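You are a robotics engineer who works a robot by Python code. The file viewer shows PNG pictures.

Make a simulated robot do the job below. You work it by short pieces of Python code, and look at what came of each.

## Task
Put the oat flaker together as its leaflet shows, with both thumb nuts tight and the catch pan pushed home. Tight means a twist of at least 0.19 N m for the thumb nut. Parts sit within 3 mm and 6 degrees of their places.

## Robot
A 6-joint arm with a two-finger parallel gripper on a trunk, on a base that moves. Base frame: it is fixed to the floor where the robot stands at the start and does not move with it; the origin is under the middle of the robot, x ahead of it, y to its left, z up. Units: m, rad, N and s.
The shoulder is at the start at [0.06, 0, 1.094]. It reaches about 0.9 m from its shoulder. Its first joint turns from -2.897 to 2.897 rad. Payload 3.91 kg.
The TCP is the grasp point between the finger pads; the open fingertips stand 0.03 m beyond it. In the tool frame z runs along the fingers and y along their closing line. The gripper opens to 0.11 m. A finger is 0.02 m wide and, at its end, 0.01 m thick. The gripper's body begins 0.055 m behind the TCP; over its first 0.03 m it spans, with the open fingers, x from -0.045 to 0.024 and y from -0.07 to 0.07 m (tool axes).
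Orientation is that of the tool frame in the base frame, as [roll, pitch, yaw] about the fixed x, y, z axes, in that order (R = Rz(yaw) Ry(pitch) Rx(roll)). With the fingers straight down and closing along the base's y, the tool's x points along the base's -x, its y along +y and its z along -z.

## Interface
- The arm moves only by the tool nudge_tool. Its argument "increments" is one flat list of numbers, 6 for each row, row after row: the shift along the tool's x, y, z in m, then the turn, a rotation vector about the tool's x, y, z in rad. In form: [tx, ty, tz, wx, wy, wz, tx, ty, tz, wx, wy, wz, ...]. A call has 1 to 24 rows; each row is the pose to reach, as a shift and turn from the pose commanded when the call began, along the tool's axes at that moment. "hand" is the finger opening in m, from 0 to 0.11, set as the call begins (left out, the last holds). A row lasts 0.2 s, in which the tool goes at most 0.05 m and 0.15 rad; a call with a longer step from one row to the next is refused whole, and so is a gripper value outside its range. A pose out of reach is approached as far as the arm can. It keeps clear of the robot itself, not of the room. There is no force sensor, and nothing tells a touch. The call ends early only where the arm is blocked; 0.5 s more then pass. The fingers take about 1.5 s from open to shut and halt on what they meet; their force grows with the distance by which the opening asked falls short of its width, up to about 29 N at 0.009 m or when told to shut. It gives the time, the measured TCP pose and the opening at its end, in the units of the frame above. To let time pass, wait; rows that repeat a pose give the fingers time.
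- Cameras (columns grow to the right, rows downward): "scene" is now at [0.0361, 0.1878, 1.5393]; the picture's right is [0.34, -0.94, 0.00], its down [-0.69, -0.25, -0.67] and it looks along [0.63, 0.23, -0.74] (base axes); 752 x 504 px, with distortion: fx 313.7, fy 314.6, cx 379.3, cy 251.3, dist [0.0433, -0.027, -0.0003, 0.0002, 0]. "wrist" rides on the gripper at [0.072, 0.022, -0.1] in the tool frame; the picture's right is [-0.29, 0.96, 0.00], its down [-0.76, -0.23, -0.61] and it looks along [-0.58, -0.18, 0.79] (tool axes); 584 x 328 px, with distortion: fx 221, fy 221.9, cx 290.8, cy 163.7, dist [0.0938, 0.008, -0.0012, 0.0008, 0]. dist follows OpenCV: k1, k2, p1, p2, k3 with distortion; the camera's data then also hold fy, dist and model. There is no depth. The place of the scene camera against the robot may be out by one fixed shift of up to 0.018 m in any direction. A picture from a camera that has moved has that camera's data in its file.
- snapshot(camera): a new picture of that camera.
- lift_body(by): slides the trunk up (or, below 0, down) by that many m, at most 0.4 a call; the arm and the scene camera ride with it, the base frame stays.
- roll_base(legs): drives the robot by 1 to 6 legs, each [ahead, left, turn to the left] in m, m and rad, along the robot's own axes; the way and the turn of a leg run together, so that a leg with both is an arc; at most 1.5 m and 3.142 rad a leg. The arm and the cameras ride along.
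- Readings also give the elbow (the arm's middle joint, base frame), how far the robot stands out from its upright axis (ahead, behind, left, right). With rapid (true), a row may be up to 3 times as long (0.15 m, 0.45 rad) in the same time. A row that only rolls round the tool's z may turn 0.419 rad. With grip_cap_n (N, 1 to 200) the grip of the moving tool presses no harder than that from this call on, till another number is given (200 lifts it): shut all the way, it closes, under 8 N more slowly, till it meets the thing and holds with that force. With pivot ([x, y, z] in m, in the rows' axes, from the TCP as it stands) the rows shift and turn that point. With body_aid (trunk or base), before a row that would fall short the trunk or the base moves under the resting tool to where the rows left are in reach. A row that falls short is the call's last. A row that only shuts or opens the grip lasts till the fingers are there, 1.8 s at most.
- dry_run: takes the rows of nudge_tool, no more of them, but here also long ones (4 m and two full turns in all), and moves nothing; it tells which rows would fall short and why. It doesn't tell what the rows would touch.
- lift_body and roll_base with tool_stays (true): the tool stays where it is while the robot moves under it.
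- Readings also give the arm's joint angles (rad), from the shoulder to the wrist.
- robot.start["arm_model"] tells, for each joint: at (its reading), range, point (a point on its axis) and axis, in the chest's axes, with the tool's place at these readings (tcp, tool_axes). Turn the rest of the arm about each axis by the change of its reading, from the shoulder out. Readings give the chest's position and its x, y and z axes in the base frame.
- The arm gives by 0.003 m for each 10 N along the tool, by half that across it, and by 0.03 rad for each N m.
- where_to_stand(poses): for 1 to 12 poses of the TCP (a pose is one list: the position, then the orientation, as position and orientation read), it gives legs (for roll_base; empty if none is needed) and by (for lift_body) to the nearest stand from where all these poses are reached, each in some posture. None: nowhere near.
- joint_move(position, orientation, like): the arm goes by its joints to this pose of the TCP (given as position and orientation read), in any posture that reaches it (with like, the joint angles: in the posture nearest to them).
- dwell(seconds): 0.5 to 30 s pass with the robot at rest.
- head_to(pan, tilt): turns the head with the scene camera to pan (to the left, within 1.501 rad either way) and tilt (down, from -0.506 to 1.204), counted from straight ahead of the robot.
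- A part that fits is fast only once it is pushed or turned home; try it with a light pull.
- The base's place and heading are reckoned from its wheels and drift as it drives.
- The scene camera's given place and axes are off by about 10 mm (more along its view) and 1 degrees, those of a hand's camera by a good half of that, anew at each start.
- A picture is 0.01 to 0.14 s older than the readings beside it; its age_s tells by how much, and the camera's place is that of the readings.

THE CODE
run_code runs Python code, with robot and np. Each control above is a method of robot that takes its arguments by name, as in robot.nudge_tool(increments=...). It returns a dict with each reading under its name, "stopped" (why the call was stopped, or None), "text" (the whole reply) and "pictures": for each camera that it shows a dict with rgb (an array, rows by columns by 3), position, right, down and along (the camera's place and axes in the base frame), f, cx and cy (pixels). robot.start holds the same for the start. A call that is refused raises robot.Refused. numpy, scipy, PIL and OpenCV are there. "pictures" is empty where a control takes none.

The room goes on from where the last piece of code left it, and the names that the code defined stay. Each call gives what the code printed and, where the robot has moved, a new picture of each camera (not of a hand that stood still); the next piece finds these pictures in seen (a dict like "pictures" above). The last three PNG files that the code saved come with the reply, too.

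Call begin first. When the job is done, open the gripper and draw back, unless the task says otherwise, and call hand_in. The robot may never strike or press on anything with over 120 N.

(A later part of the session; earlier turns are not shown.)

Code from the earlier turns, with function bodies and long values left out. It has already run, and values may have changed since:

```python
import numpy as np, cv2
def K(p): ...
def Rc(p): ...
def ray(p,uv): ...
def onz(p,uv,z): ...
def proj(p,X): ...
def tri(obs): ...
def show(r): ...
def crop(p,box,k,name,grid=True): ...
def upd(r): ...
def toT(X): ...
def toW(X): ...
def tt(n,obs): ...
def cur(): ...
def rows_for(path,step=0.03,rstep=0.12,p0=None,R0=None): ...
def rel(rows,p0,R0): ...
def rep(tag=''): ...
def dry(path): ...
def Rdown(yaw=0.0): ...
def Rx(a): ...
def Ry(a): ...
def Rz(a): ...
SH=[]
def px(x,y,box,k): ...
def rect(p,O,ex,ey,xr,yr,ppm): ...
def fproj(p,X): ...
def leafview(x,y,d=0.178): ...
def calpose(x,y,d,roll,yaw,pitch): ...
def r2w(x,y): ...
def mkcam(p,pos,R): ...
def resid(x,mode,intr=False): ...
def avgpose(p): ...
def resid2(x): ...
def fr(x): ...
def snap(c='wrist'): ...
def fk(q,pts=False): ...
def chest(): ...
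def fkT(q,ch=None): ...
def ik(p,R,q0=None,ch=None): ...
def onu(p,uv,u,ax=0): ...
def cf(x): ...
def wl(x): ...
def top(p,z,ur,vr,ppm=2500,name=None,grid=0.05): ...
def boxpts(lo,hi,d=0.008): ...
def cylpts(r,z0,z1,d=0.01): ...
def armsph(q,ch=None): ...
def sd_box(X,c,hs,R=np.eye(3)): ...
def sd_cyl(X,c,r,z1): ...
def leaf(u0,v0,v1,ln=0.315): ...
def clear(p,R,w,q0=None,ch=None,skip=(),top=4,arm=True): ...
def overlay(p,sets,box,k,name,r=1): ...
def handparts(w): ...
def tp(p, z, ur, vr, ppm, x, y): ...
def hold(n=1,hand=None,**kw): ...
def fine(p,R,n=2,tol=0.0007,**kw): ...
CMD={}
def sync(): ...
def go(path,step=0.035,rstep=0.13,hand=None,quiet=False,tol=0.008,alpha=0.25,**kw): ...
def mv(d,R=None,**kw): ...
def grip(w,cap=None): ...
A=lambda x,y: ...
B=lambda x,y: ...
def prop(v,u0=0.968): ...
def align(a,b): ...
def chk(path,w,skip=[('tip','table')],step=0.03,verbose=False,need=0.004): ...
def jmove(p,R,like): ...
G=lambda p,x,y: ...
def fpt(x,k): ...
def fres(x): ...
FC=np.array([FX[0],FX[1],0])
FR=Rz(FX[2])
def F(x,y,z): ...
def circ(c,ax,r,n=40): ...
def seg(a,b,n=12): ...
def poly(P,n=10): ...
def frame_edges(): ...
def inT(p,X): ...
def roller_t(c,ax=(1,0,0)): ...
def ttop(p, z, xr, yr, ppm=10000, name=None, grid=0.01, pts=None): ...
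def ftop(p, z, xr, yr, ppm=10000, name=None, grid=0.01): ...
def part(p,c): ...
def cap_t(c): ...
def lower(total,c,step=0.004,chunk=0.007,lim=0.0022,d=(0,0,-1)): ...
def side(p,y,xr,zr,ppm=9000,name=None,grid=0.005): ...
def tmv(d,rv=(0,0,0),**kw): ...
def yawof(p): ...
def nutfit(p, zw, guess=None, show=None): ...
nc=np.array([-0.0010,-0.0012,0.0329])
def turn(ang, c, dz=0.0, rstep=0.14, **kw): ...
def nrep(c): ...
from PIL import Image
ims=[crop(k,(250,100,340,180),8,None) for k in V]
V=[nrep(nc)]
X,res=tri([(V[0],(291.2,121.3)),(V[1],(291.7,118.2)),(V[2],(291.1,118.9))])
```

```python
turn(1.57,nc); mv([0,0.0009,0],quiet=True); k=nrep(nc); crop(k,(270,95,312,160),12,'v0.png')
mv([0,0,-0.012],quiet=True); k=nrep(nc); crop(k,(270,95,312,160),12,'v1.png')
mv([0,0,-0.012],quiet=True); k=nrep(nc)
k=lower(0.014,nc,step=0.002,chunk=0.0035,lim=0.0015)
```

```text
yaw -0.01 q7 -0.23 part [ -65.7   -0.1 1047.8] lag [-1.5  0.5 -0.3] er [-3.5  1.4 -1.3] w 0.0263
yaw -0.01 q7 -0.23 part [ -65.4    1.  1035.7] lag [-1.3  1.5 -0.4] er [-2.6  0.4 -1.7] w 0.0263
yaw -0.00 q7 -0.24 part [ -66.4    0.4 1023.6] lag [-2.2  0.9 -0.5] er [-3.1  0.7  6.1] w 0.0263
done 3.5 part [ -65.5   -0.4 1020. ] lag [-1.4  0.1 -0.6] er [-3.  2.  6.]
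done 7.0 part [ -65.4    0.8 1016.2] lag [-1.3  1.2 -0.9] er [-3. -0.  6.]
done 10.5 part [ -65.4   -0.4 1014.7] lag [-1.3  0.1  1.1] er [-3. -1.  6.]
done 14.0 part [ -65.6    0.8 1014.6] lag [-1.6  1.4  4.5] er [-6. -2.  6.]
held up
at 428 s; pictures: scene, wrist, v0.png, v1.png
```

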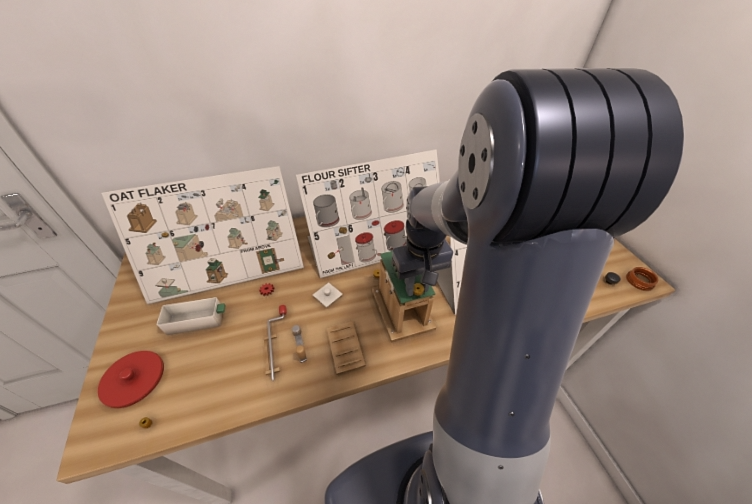

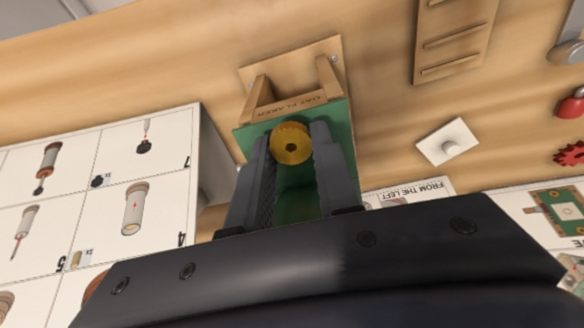

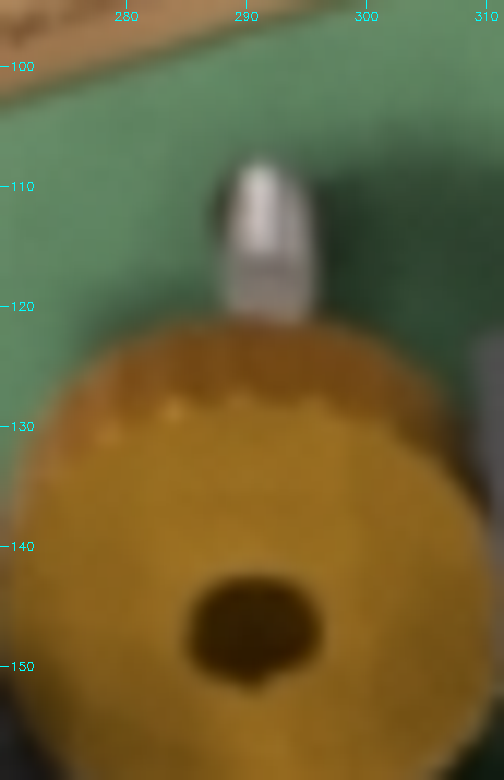

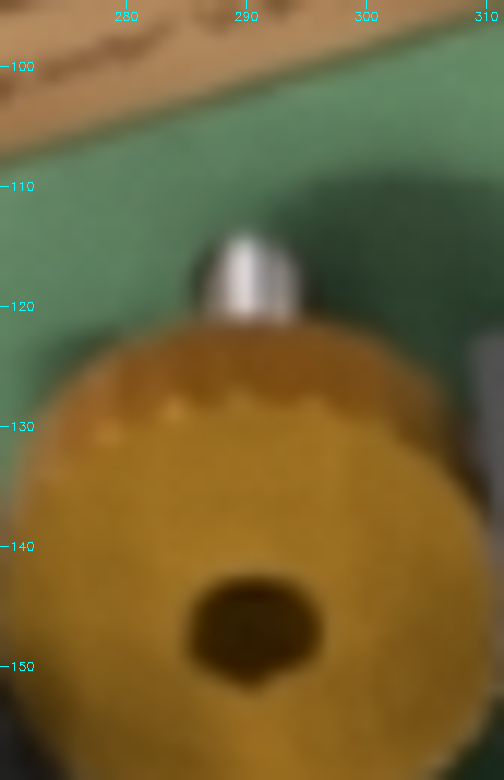

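```python
mv([0,0,0.003],quiet=True);k=nrep(nc)
p00=CMD['p'].copy()
for d in [(0,0.003),(0,-0.003),(0,0),(0.003,0),(-0.003,0),(0,0)]:
    go((p00+[d[0],d[1],0],CMD['R']),step=0.002,alpha=0,quiet=True);print(d,end=' ');k=nrep(nc)
```

```text
yaw -0.00 q7 -0.24 part [ -65.4    1.  1014. ] lag [-1.3  1.6  1. ] er [-5.1 -2.4  6.5] w 0.0261
(0, 0.003) yaw -0.00 q7 -0.23 part [ -65.2    2.5 1014.6] lag [-1.   0.1  1.5] er [-6.5 -0.2  7.4] w 0.0261
(0, -0.003) yaw -0.00 q7 -0.25 part [ -64.8   -2.9 1014.7] lag [-0.7  0.6  1.6] er [-1.2  0.4  6.1] w 0.0261
(0, 0) yaw -0.00 q7 -0.24 part [ -65.2   -0.8 1014.2] lag [-1.1 -0.1  1.1] er [-6.4 -0.6  6.8] w 0.0261
(0.003, 0) yaw -0.00 q7 -0.24 part [ -62.2   -0.1 1013.5] lag [-1.1  0.5  0.4] er [-4.   1.2  7.3] w 0.0261
(-0.003, 0) yaw -0.00 q7 -0.24 part [ -67.9    0.6 1012.9] lag [-0.8  1.1 -0.2] er [-3.7 -1.3  6.1] w 0.0262
(0, 0) yaw -0.00 q7 -0.24 part [ -66.3   -0.2 1013.4] lag [-2.   0.3  0.3] er [-2.8  2.8  6.9] w 0.0261
at 433 s; pictures: scene, wrist
```

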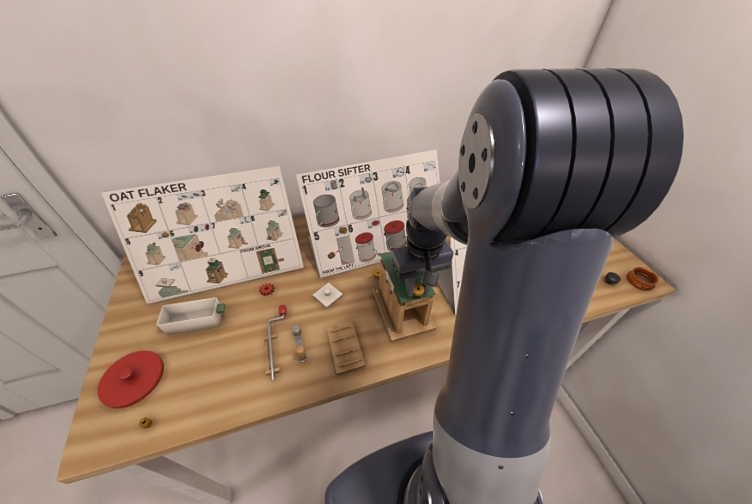

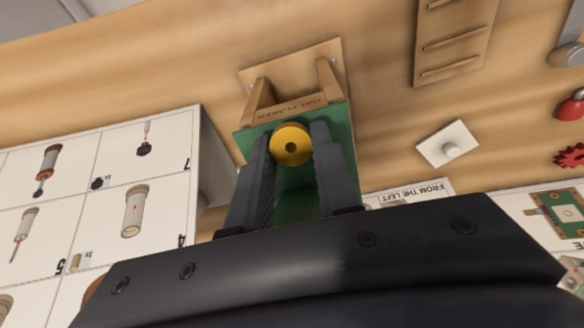

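```python
S=[s for s in SH[-12:]]
ims=[crop(s,(262,112,320,172),6,None,grid=False) for s in S]
Image.fromarray(np.vstack([np.hstack(ims[i:i+4]) for i in (0,4,8)])).save('seq.png')
print([ (part(s,nc)*1000).round(1).tolist() for s in S])
ps=snap('scene');crop(ps,(385,255,455,320),10,'sc.png')
```

```text
[[-66.4, 0.4, 1023.6], [-65.5, -0.4, 1020.0], [-65.4, 0.8, 1016.2], [-65.4, -0.4, 1014.7], [-65.6, 0.8, 1014.6], [-65.4, 1.0, 1014.0], [-65.2, 2.5, 1014.6], [-64.8, -2.9, 1014.7], [-65.2, -0.8, 1014.2], [-62.2, -0.1, 1013.5], [-67.9, 0.6, 1012.9], [-66.3, -0.2, 1013.4]]
at 433 s; pictures: seq.png, sc.png
```

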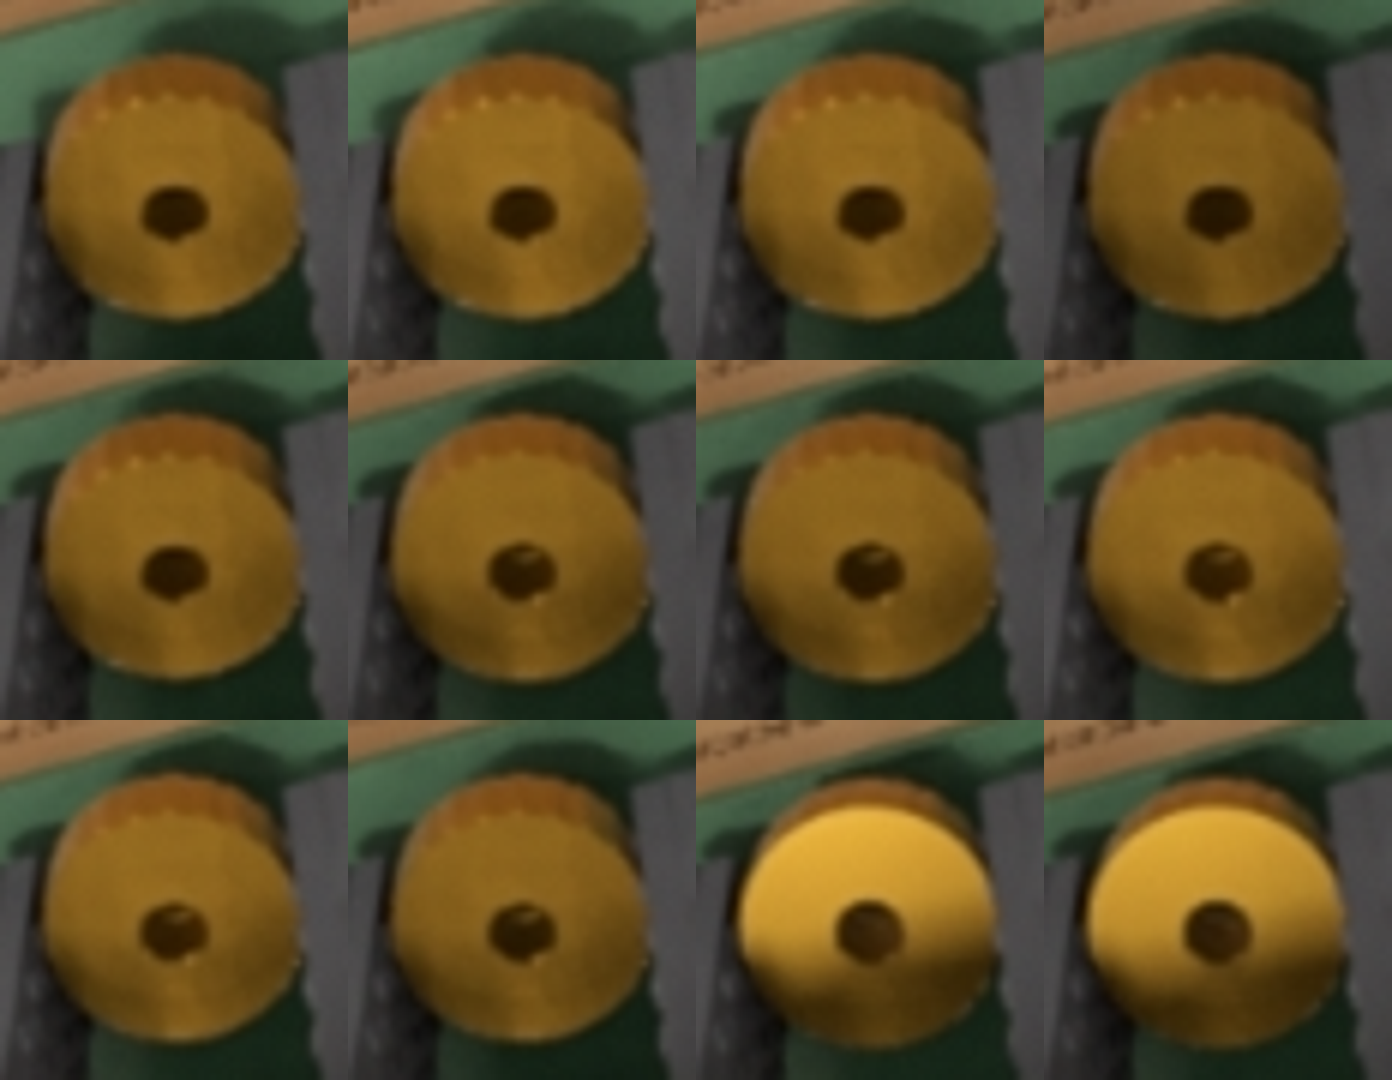

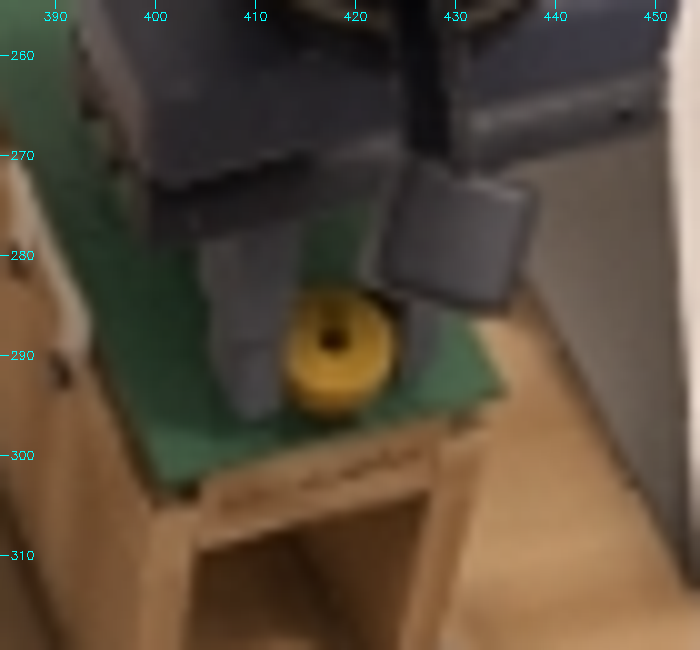

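```python
S=[]
for d in [(0,0.0005,-0.0015),(0,0,-0.0015),(0.0008,0,0)]:
    mv(d,step=0.002,quiet=True);k=nrep(nc);S.append(k)
Image.fromarray(np.hstack([crop(s,(262,112,320,172),7,None,grid=False) for s in S])).save('seq.png')
```

```text
yaw -0.00 q7 -0.24 part [ -65.9   -0.2 1013.3] lag [-1.7 -0.2  1.7] er [-3.5  0.5  6.9] w 0.0261
yaw -0.00 q7 -0.24 part [ -65.7    0.5 1013.7] lag [-1.6  0.5  3.6] er [-4.4 -0.8  6.5] w 0.0262
yaw -0.00 q7 -0.24 part [ -65.8    0.5 1013.5] lag [-2.5  0.6  3.4] er [-4.5 -0.5  6.6] w 0.0261
at 434 s; pictures: scene, wrist, seq.png
```

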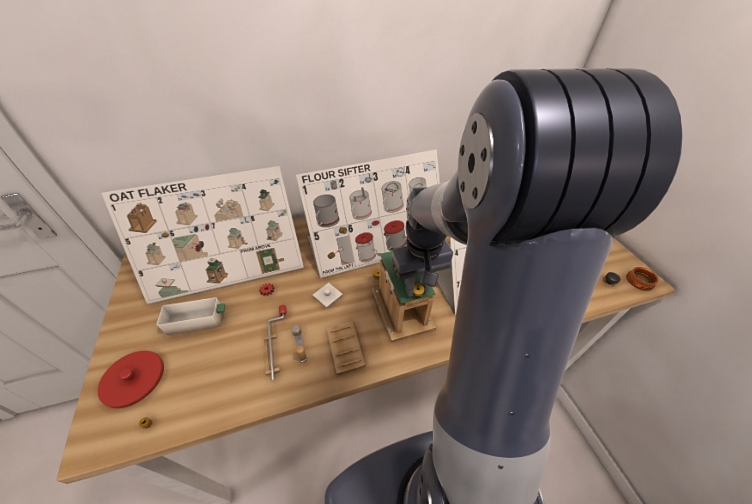

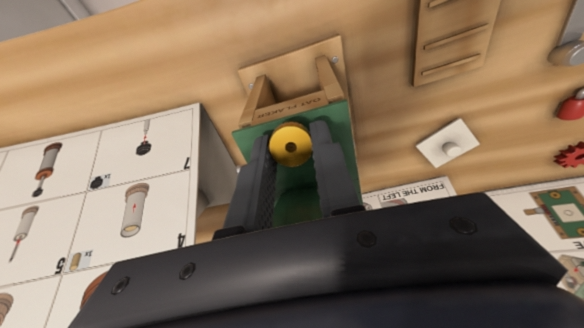

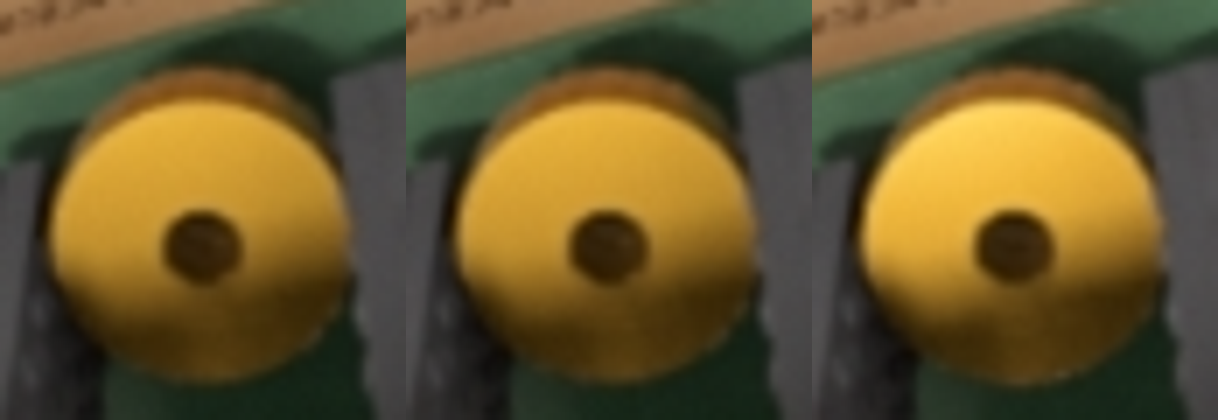

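```python
S=[]
for d in [(0.0008,0,0.001),(0.001,0,0),(0.001,0,0),(0.001,0,0)]:
    mv(d,step=0.002,quiet=True);k=nrep(nc);S.append(k)
Image.fromarray(np.hstack([crop(s,(262,112,320,172),6,None,grid=False) for s in S])).save('seq.png')
```

```text
yaw -0.00 q7 -0.23 part [ -63.8   -0.1 1012.5] lag [-1.2  0.   1.4] er [-5.5  1.6  6.3] w 0.0261
yaw -0.00 q7 -0.23 part [ -63.6    0.1 1011. ] lag [-2.   0.1 -0.1] er [-5.5  2.1  6.7] w 0.0261
yaw -0.00 q7 -0.23 part [ -63.5    0.1 1010.9] lag [-2.9  0.2 -0.2] er [-5.5  2.6  6.7] w 0.0261
yaw -0.00 q7 -0.23 part [ -62.8   -0.6 1009.2] lag [-3.1 -0.5 -1.9] er [-4.8  6.8  7.1] w 0.0261
at 436 s; pictures: scene, wrist, seq.png
```

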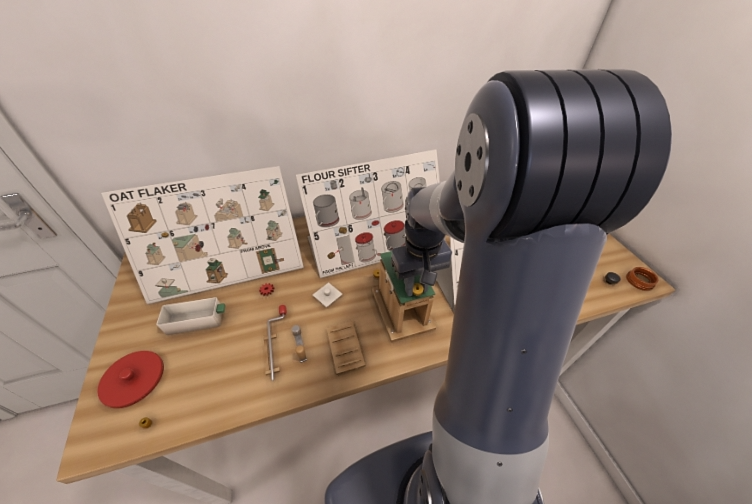

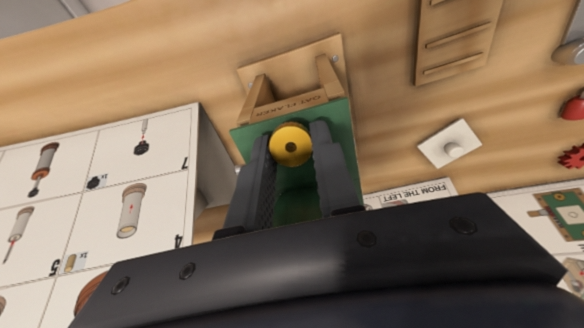

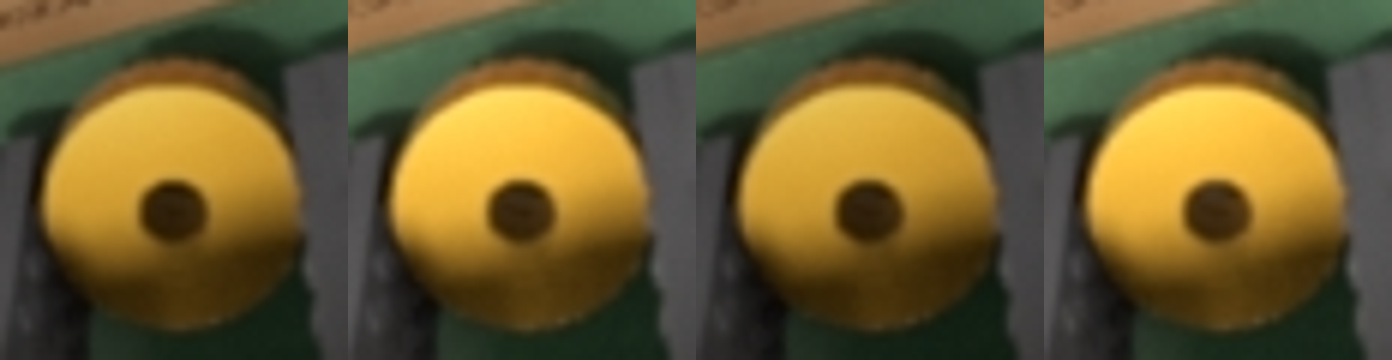

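```python
S=[]
mv((-0.0015,0,-0.001),step=0.002,quiet=True);k=nrep(nc);S.append(k)
grip(0.033);k=nrep(nc);S.append(k)
Image.fromarray(np.hstack([crop(s,(255,105,325,175),9,None) for s in S])).save('seq.png')
ps=snap('scene');crop(ps,(385,255,455,320),10,'sc.png')
```

```text
yaw -0.00 q7 -0.23 part [ -62.5   -0.9 1009. ] lag [-1.4 -0.8 -1.1] er [-7.1  3.7  7.3] w 0.0261
grip 0.0332 None
yaw -0.00 q7 -0.24 part [ -61.5    0.9 1009.5] lag [-0.4  0.7 -0.6] er [1.4 2.1 6. ] w 0.0332
at 437 s; pictures: scene, wrist, seq.png, sc.png
```

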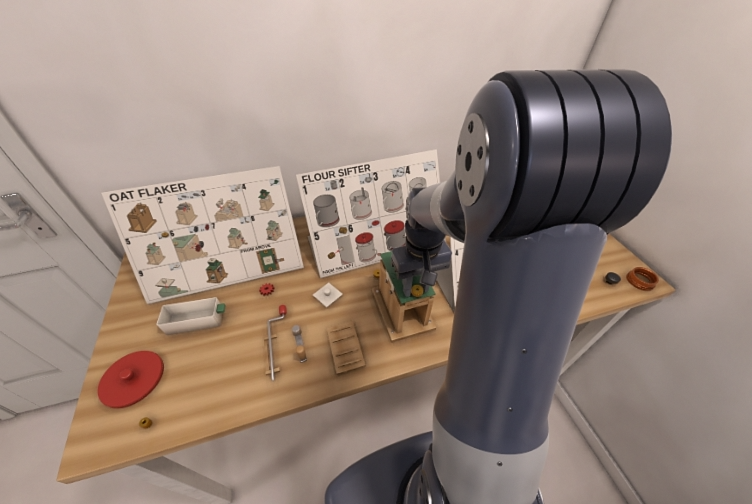

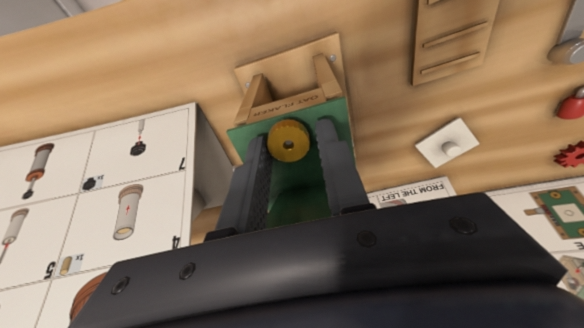

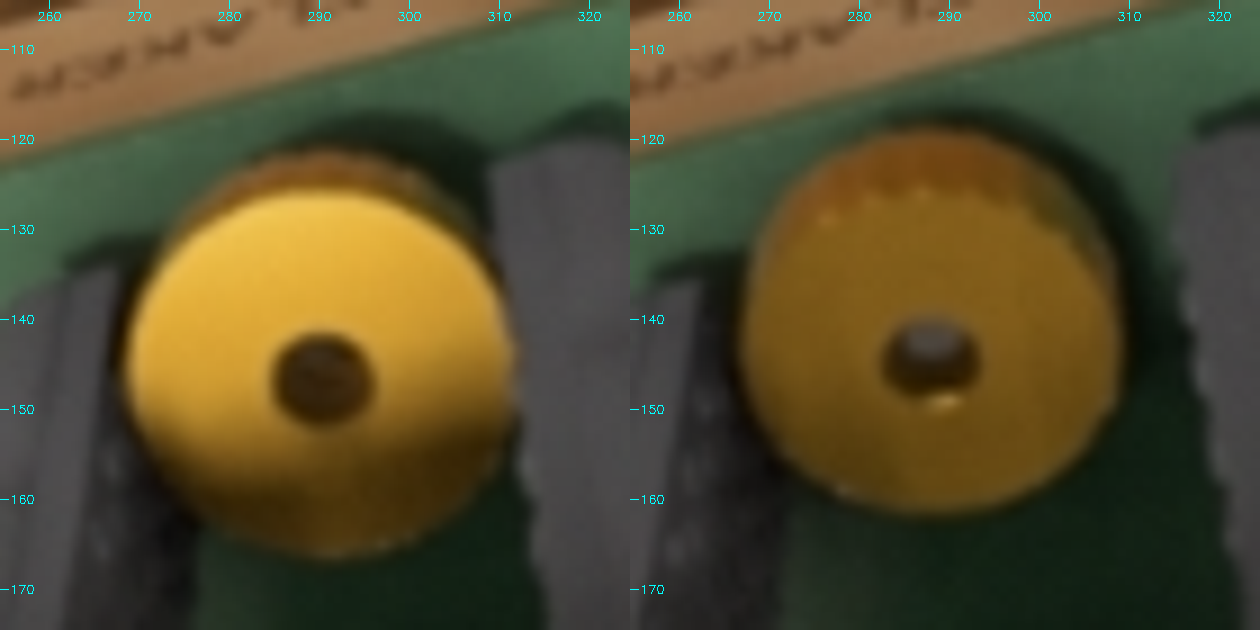

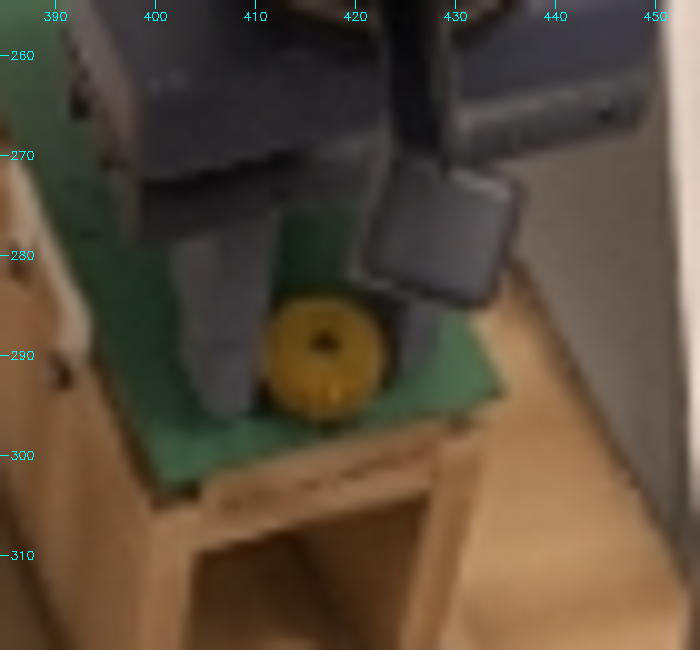

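```python
def nutmask(k,box=(255,100,328,180)):
    x0,y0,x1,y1=box;K=4
    im=cv2.resize(k['rgb'][y0:y1,x0:x1],None,fx=K,fy=K,interpolation=cv2.INTER_CUBIC).astype(float)
    r,g,b=im[...,0],im[...,1],im[...,2]
    m=((r-b)/(r+b+10)>0.42)&(r>g*1.05)
    n,lab,st,ce=cv2.connectedComponentsWithStats(m.astype(np.uint8))
    i=1+np.argmax(st[1:,4]);m=(lab==i).astype(np.uint8)
    c=max(cv2.findContours(m,cv2.RETR_EXTERNAL,cv2.CHAIN_APPROX_NONE)[0],key=len);h=cv2.convexHull(c)
    M=cv2.moments(h);cx=M['m10']/M['m00'];cy=M['m01']/M['m00'];x,y,w,hh=cv2.boundingRect(h)
    return np.array([(cx+.5)/K-.5+x0,(cy+.5)/K-.5+y0,w/K,hh/K]).round(2)
print('gripped ref',nutmask(V[0]),nutmask(V[1]),nutmask(V[2]))
t0=np.array([0,0,0.03])
k=snap();print((part(k,t0)*1000).round(1),nutmask(k))
mv([0,0,0.012],quiet=True,hand=0.031)
d=F(-0.0657,0.0004,0)-inT(snap(),t0);mv([d[0],d[1],0],quiet=True)
W=[nrep(t0)];print(nutmask(W[-1]))
for a in (-1.57,1.57,1.57):
    turn(a,t0);W.append(nrep(t0));print(nutmask(W[-1]))
Image.fromarray(np.hstack([crop(s,(262,100,320,170),6,None) for s in W])).save('seq.png')
```

```text
gripped ref [290.51 143.07  42.25  42.5 ] [290.25 143.59  43.25  44.25] [289.82 143.1   43.75  42.25]
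[ -62.5    2.1 1012.4] [287.99 140.9   44.75  43.75]
yaw -0.00 q7 -0.25 part [ -65.2    0.4 1024.4] lag [-1.5  0.7 -0.5] er [1.8 3.6 6.4] w 0.0313
[291.78 133.75  41.    40.75]
yaw -1.58 q7 1.33 part [ -63.5    1.3 1024.1] lag [ 0.2  1.6 -0.9] er [-1.6  4.   0.9] w 0.0313
[289.86 135.39  37.5   36.75]
yaw -0.00 q7 -0.24 part [ -64.6    0.3 1024.4] lag [-0.9  0.7 -0.6] er [-1.7  5.2  6.5] w 0.0313
[291.71 132.81  39.5   40.75]
yaw 1.57 q7 -1.81 part [ -64.5    0.1 1023.7] lag [-0.8  0.5 -1.2] er [-0.4  4.8  9. ] w 0.0313
[293.8  134.78  39.25  38.  ]
at 447 s; pictures: scene, wrist, seq.png
```

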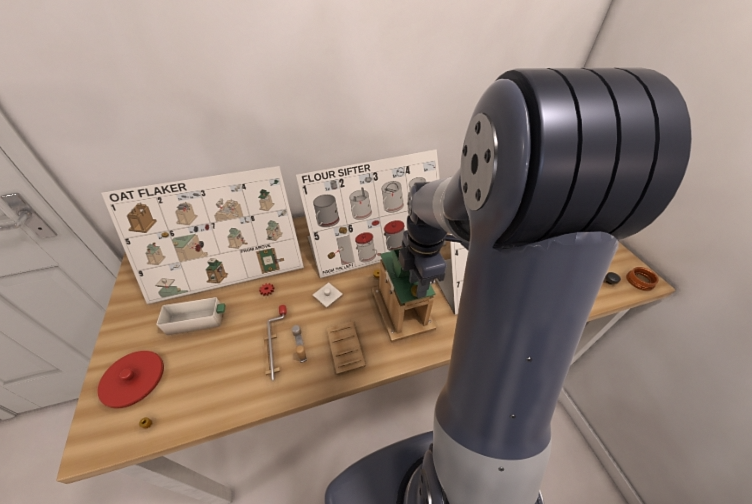

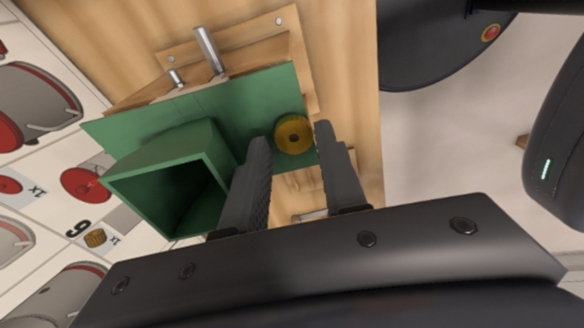

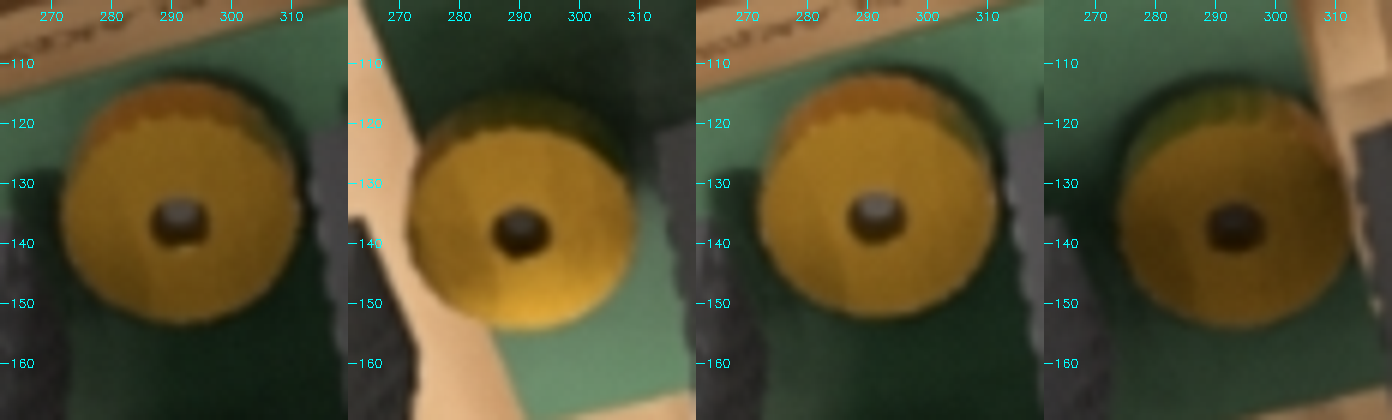

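```python
obs=[(W[0],(291.4,136.7)),(W[1],(290.3,138.2)),(W[2],(291.5,135.7)),(W[3],(293.3,137.4))]
X,res=tri(obs);print(FR.T@(X-FC)*1000,res)
for k,uv in obs: print(fproj(k,inT(k,np.array([0,0,0.032]))).round(1), (FR.T@(onz(k,uv,1.022)-FC)*1000).round(1), np.linalg.norm(X-k['position'])*38.8/221)
```

```text
[ -65.2395    0.2949 1020.3181] [array([ 0.4, -0.1]), array([-0.3,  0.4]), array([0.2, 0.1]), array([-0.3, -0.4])]
[[292.  138.2]] [ -66.2    0.3 1022. ] 0.02692953022510726
[[292.  138.2]] [ -64.7    1.5 1022. ] 0.027009763719334497
[[292.  138.2]] [ -66.3    0.4 1022. ] 0.026872892892091365
[[292.  138.2]] [ -65.6   -0.3 1022. ] 0.026823175404581394
at 447 s; pictures: none, as the robot has not moved
```

```python
AX=F(-0.0653,0.0003,0)
turn(0.95,t0);k=snap();d=AX-inT(k,t0);mv([d[0],d[1],0],quiet=True)
mv([0,0,1.0115-inT(k,t0)[2]],quiet=True,step=0.006);k=nrep(t0);S=[k]
grip(0.0,cap=12);k=nrep(t0);S.append(k)
for i in range(4):
    turn(-1.38,t0,dz=-0.0006);k=nrep(t0);S.append(k);print(nutmask(k))
    if abs(k['er'][2])>0.02 or abs(k['lag'][2])>0.004: break
Image.fromarray(np.vstack([np.hstack([crop(s,(262,108,320,172),6,None) for s in (S+S)[i:i+3]]) for i in (0,3)])).save('seq.png')
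```

```text
yaw 2.51 q7 -2.76 part [ -65.6    0.  1012.5] lag [-1.5  0.3 -0.2] er [-2.  -1.7  2.5] w 0.0313
grip 0.0262 None
yaw 2.51 q7 -2.76 part [ -65.1   -0.5 1012.6] lag [-1.  -0.3 -0.1] er [-3.6 -1.1  2.7] w 0.0262
yaw 1.13 q7 -1.38 part [ -66.4    0.8 1012.2] lag [-2.2  1.   0.1] er [-1.4  2.5  2.7] w 0.0261
[292.37 144.36  39.5   41.5 ]
yaw -0.25 q7 -0.00 part [ -65.2    0.6 1012.5] lag [-1.   0.8  1. ] er [0.7 1.9 0. ] w 0.0258
[291.32 143.05  40.75  42.5 ]
yaw -1.63 q7 1.38 part [ -65.4   -0.  1012. ] lag [-1.3  0.1  1.1] er [ 1.7 -0.3 -2.7] w 0.0258
[290.65 143.29  41.25  38.25]
yaw -3.01 q7 2.76 part [ -65.3    0.3 1011.3] lag [-1.3  0.5  1. ] er [-2.2 -2.  -0.9] w 0.0258
[291.54 144.22  43.    40.  ]
at 461 s; pictures: scene, wrist, seq.png
```

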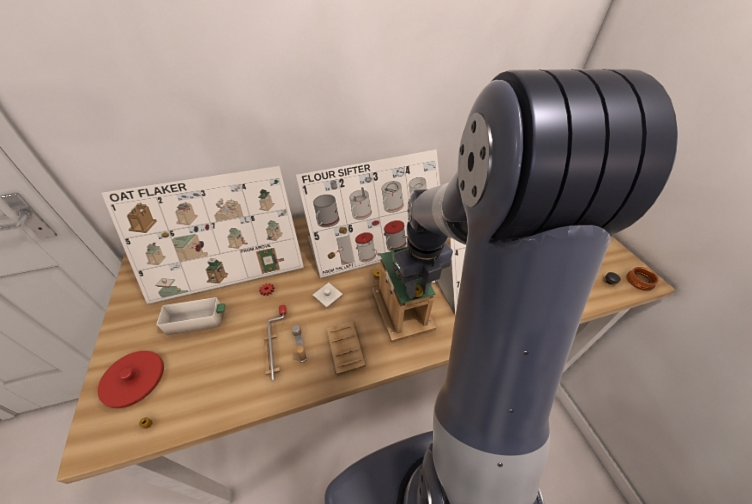

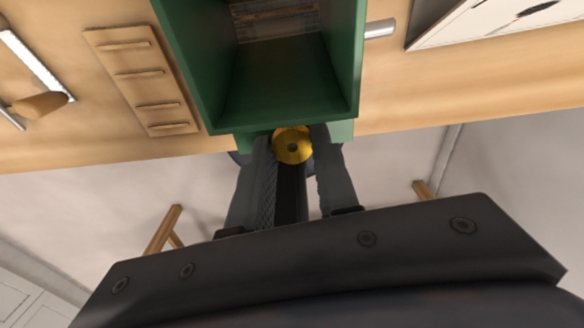

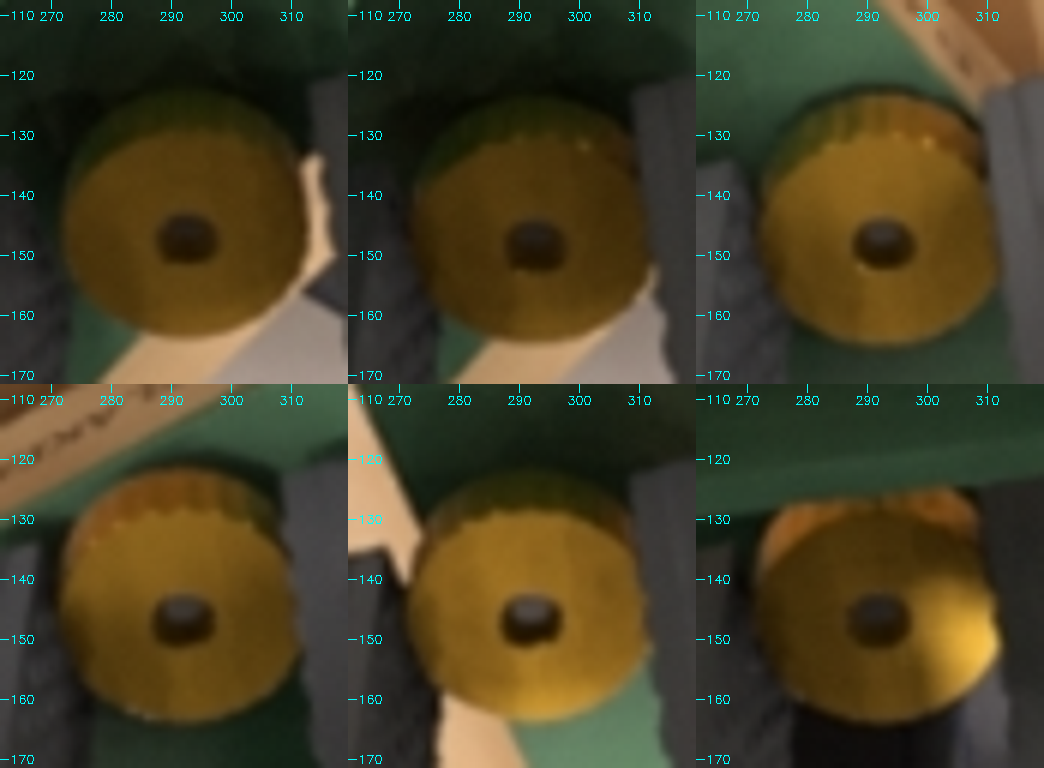

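```python
for i in range(3):
    mv([0,0,0.0015],quiet=True); k=nrep(t0);print(nutmask(k))
mv([0,0,-0.0035],quiet=True); k=nrep(t0)
```

```text
yaw -3.01 q7 2.76 part [ -65.3    0.3 1011.3] lag [-1.3  0.5 -0.5] er [-2.5 -1.9 -1. ] w 0.0258
[291.94 144.42  42.    40.75]
yaw -3.01 q7 2.76 part [ -65.7    0.2 1011.8] lag [-1.6  0.4 -1.5] er [-3.6  1.3 -0.1] w 0.0258
[291.95 144.43  42.    41.  ]
yaw -3.01 q7 2.76 part [ -65.7    0.2 1011.9] lag [-1.6  0.4 -2.9] er [-3.8  1.7  0.2] w 0.0258
[291.95 144.67  42.25  40.25]
yaw -3.01 q7 2.76 part [ -65.7    0.2 1011.8] lag [-1.6  0.5  0.5] er [-3.6  2.   1.7] w 0.0258
at 463 s; pictures: scene, wrist
```

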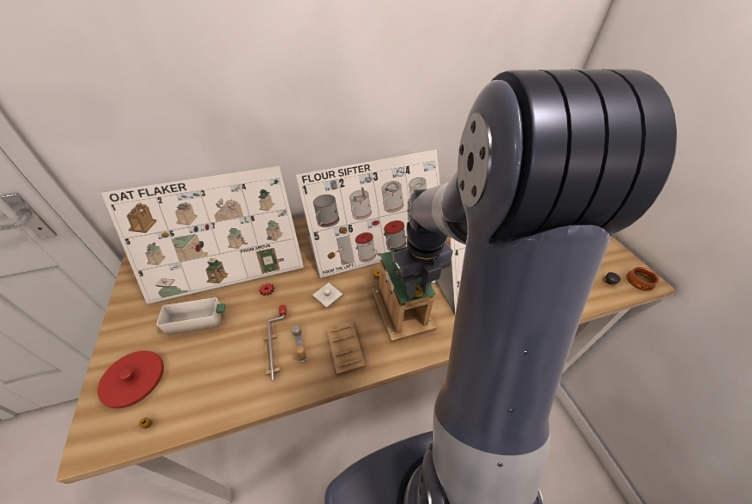

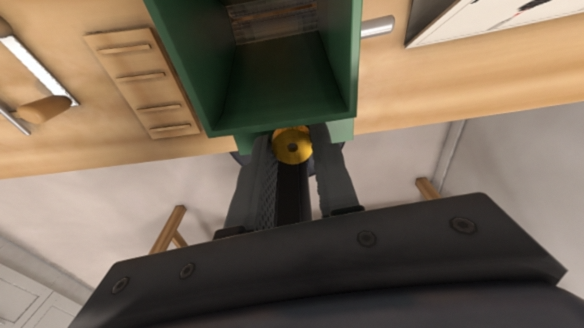

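```python
def rewind(zt,AX,yaw=2.52):
    grip(0.031);mv([0,0,0.011],quiet=True,step=0.006)
    k=snap();turn((yaw-yawof(k)) if yaw-yawof(k)>0 else (yaw-yawof(k)+2*np.pi),t0)
    k=snap();d=AX-inT(k,t0);mv([d[0],d[1],0],quiet=True)
    mv([0,0,zt-inT(k,t0)[2]],quiet=True,step=0.006);return nrep(t0)
def stroke(n=8,a=-0.69,dz=-0.0002,cap=12,lim=0.012):
    grip(0.0,cap=cap);S=[nrep(t0)]
    for i in range(n):
        turn(a,t0,dz=dz);k=nrep(t0);S.append(k)
        if k['er'][2]>lim or abs(k['lag'][2])>0.004: print('resist');break
    return S
k=rewind(1.0105,AX)
S=stroke()
Image.fromarray(np.vstack([np.hstack([crop(s,(262,108,320,172),6,None) for s in (S+S)[i:i+3]]) for i in (0,3,6)])).save('seq.png')
```

```text
grip 0.0307 None
yaw 2.52 q7 -2.77 part [ -66.6   -0.3 1010. ] lag [-1.6 -0.3 -0.8] er [0.2 3.  1.9] w 0.0307
grip 0.0265 None
yaw 2.52 q7 -2.77 part [ -66.1    0.3 1010.9] lag [-1.   0.2  0.1] er [0.  4.8 0.6] w 0.0265
yaw 1.83 q7 -2.08 part [ -65.2    0.1 1010.7] lag [-0.2  0.   0.1] er [1.2 2.5 3.4] w 0.0265
yaw 1.14 q7 -1.39 part [ -64.8    0.2 1009.8] lag [ 0.2  0.  -0.5] er [2.9 0.3 1.1] w 0.0265
yaw 0.45 q7 -0.71 part [ -65.3    0.8 1010.6] lag [-0.5  0.7  0.5] er [ 4.6 -7.5  5. ] w 0.0265
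yaw -0.24 q7 -0.01 part [ -65.1    0.1 1010. ] lag [-0.2  0.1  0.1] er [-1.1 -0.5  3.9] w 0.0265
yaw -0.93 q7 0.68 part [ -65.3   -0.2 1010.6] lag [-0.4 -0.1  0.9] er [-3.3 -2.1  3.2] w 0.0265
yaw -1.62 q7 1.37 part [ -65.8    0.2 1010.1] lag [-0.9  0.2  0.6] er [-2.3 -1.7  4.9] w 0.0265
yaw -2.31 q7 2.06 part [ -65.1   -0.5 1009.8] lag [-0.1 -0.4  0.5] er [-4.4 -0.6 -1.5] w 0.0265
yaw -3.00 q7 2.75 part [ -65.9   -0.4 1009.3] lag [-0.8 -0.3  0.2] er [-5.7  2.8  4.3] w 0.0265
at 487 s; pictures: scene, wrist, seq.png
```

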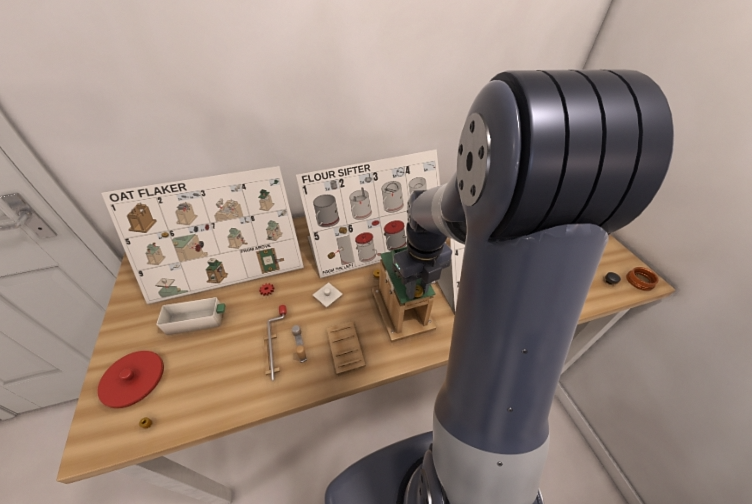

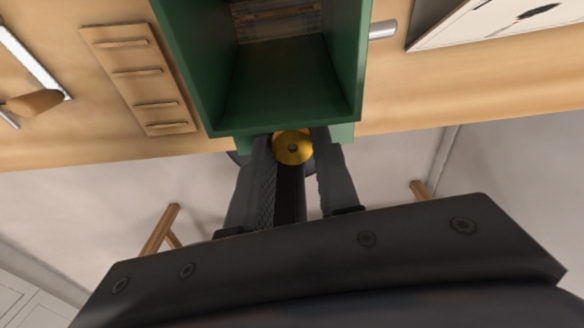

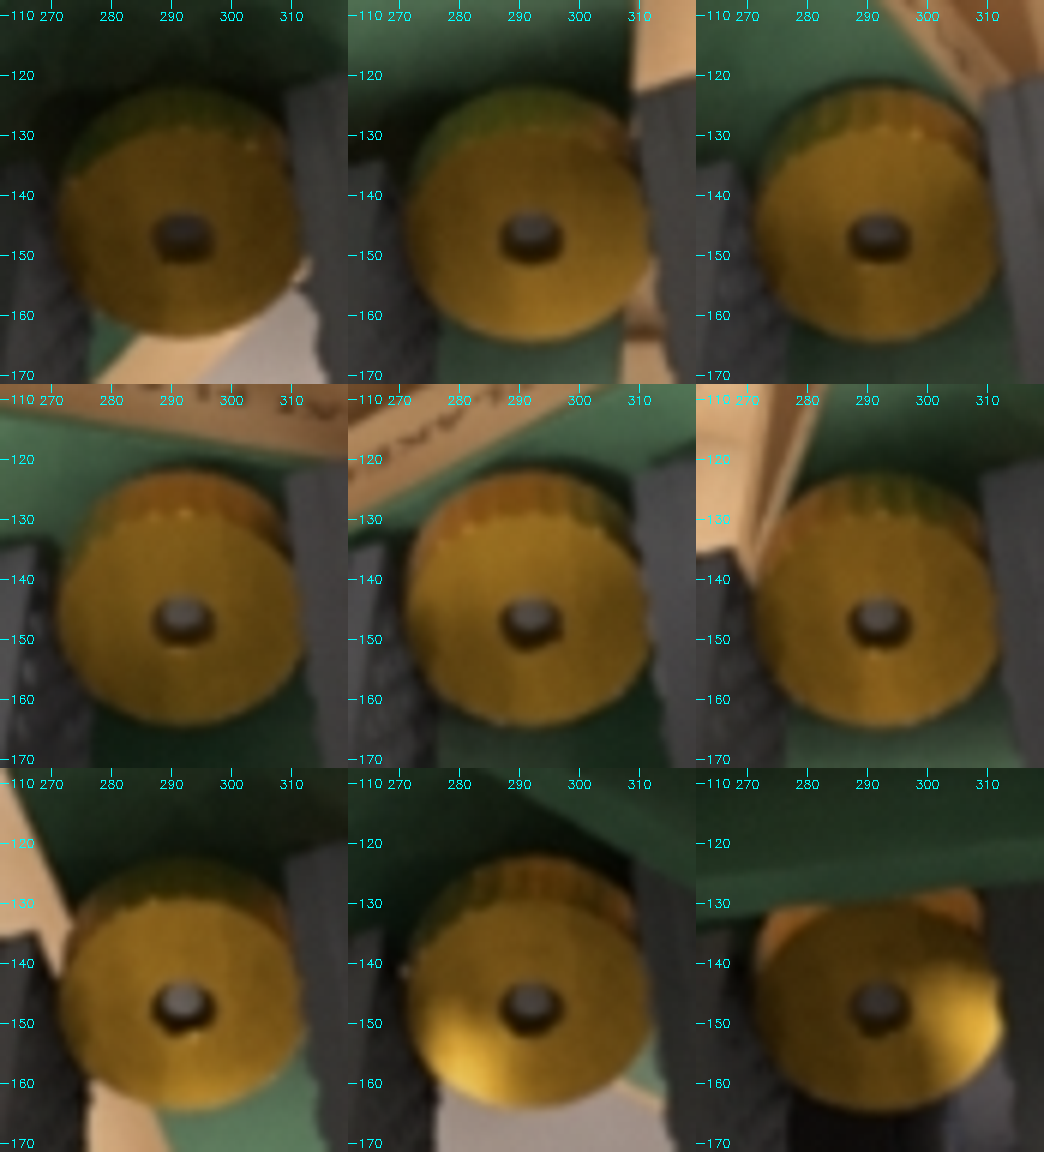

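```python
k=rewind(1.009,AX)
S=stroke()
Image.fromarray(np.vstack([np.hstack([crop(s,(262,108,320,172),6,None) for s in (S+S)[i:i+3]]) for i in (0,3,6)])).save('seq.png')
```

```text
grip 0.0316 None
yaw 2.52 q7 -2.77 part [ -65.9    1.4 1009.4] lag [-1.3  0.7 -0.1] er [0.7 3.6 0.2] w 0.0316
grip 0.0257 None
yaw 2.51 q7 -2.77 part [ -65.6   -0.2 1009.9] lag [-1.  -0.8  0.3] er [-0.   4.2 -1.5] w 0.0257
yaw 1.83 q7 -2.07 part [ -65.5   -0.4 1009.9] lag [-0.9 -1.   0.5] er [-3.   3.4  0.9] w 0.0255
yaw 1.14 q7 -1.39 part [ -66.     0.2 1009.6] lag [-1.5 -0.5  0.4] er [1.1 1.3 2. ] w 0.0255
yaw 0.45 q7 -0.69 part [ -65.    -0.7 1009. ] lag [-0.5 -1.3  0.1] er [-3.4  0.9  5.8] w 0.0255
yaw -0.24 q7 -0.01 part [ -65.4    0.3 1008.8] lag [-0.8 -0.3  0. ] er [-1.   3.6  6.6] w 0.0255
yaw -0.93 q7 0.68 part [ -64.7    0.3 1009.1] lag [-0.2 -0.4  0.6] er [-1.   1.5  7.8] w 0.0255
yaw -1.62 q7 1.37 part [ -65.3   -0.5 1008.6] lag [-0.9 -1.2  0.2] er [-1.  -1.5  1. ] w 0.0258
yaw -2.31 q7 2.07 part [ -65.2   -0.7 1007.5] lag [-0.8 -1.2 -0.7] er [-4.4  0.3  1.7] w 0.0255
yaw -3.00 q7 2.75 part [ -66.     0.5 1008.9] lag [-1.5 -0.1  0.9] er [-2.9  1.4  6.7] w 0.0255
at 511 s; pictures: scene, wrist, seq.png
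```

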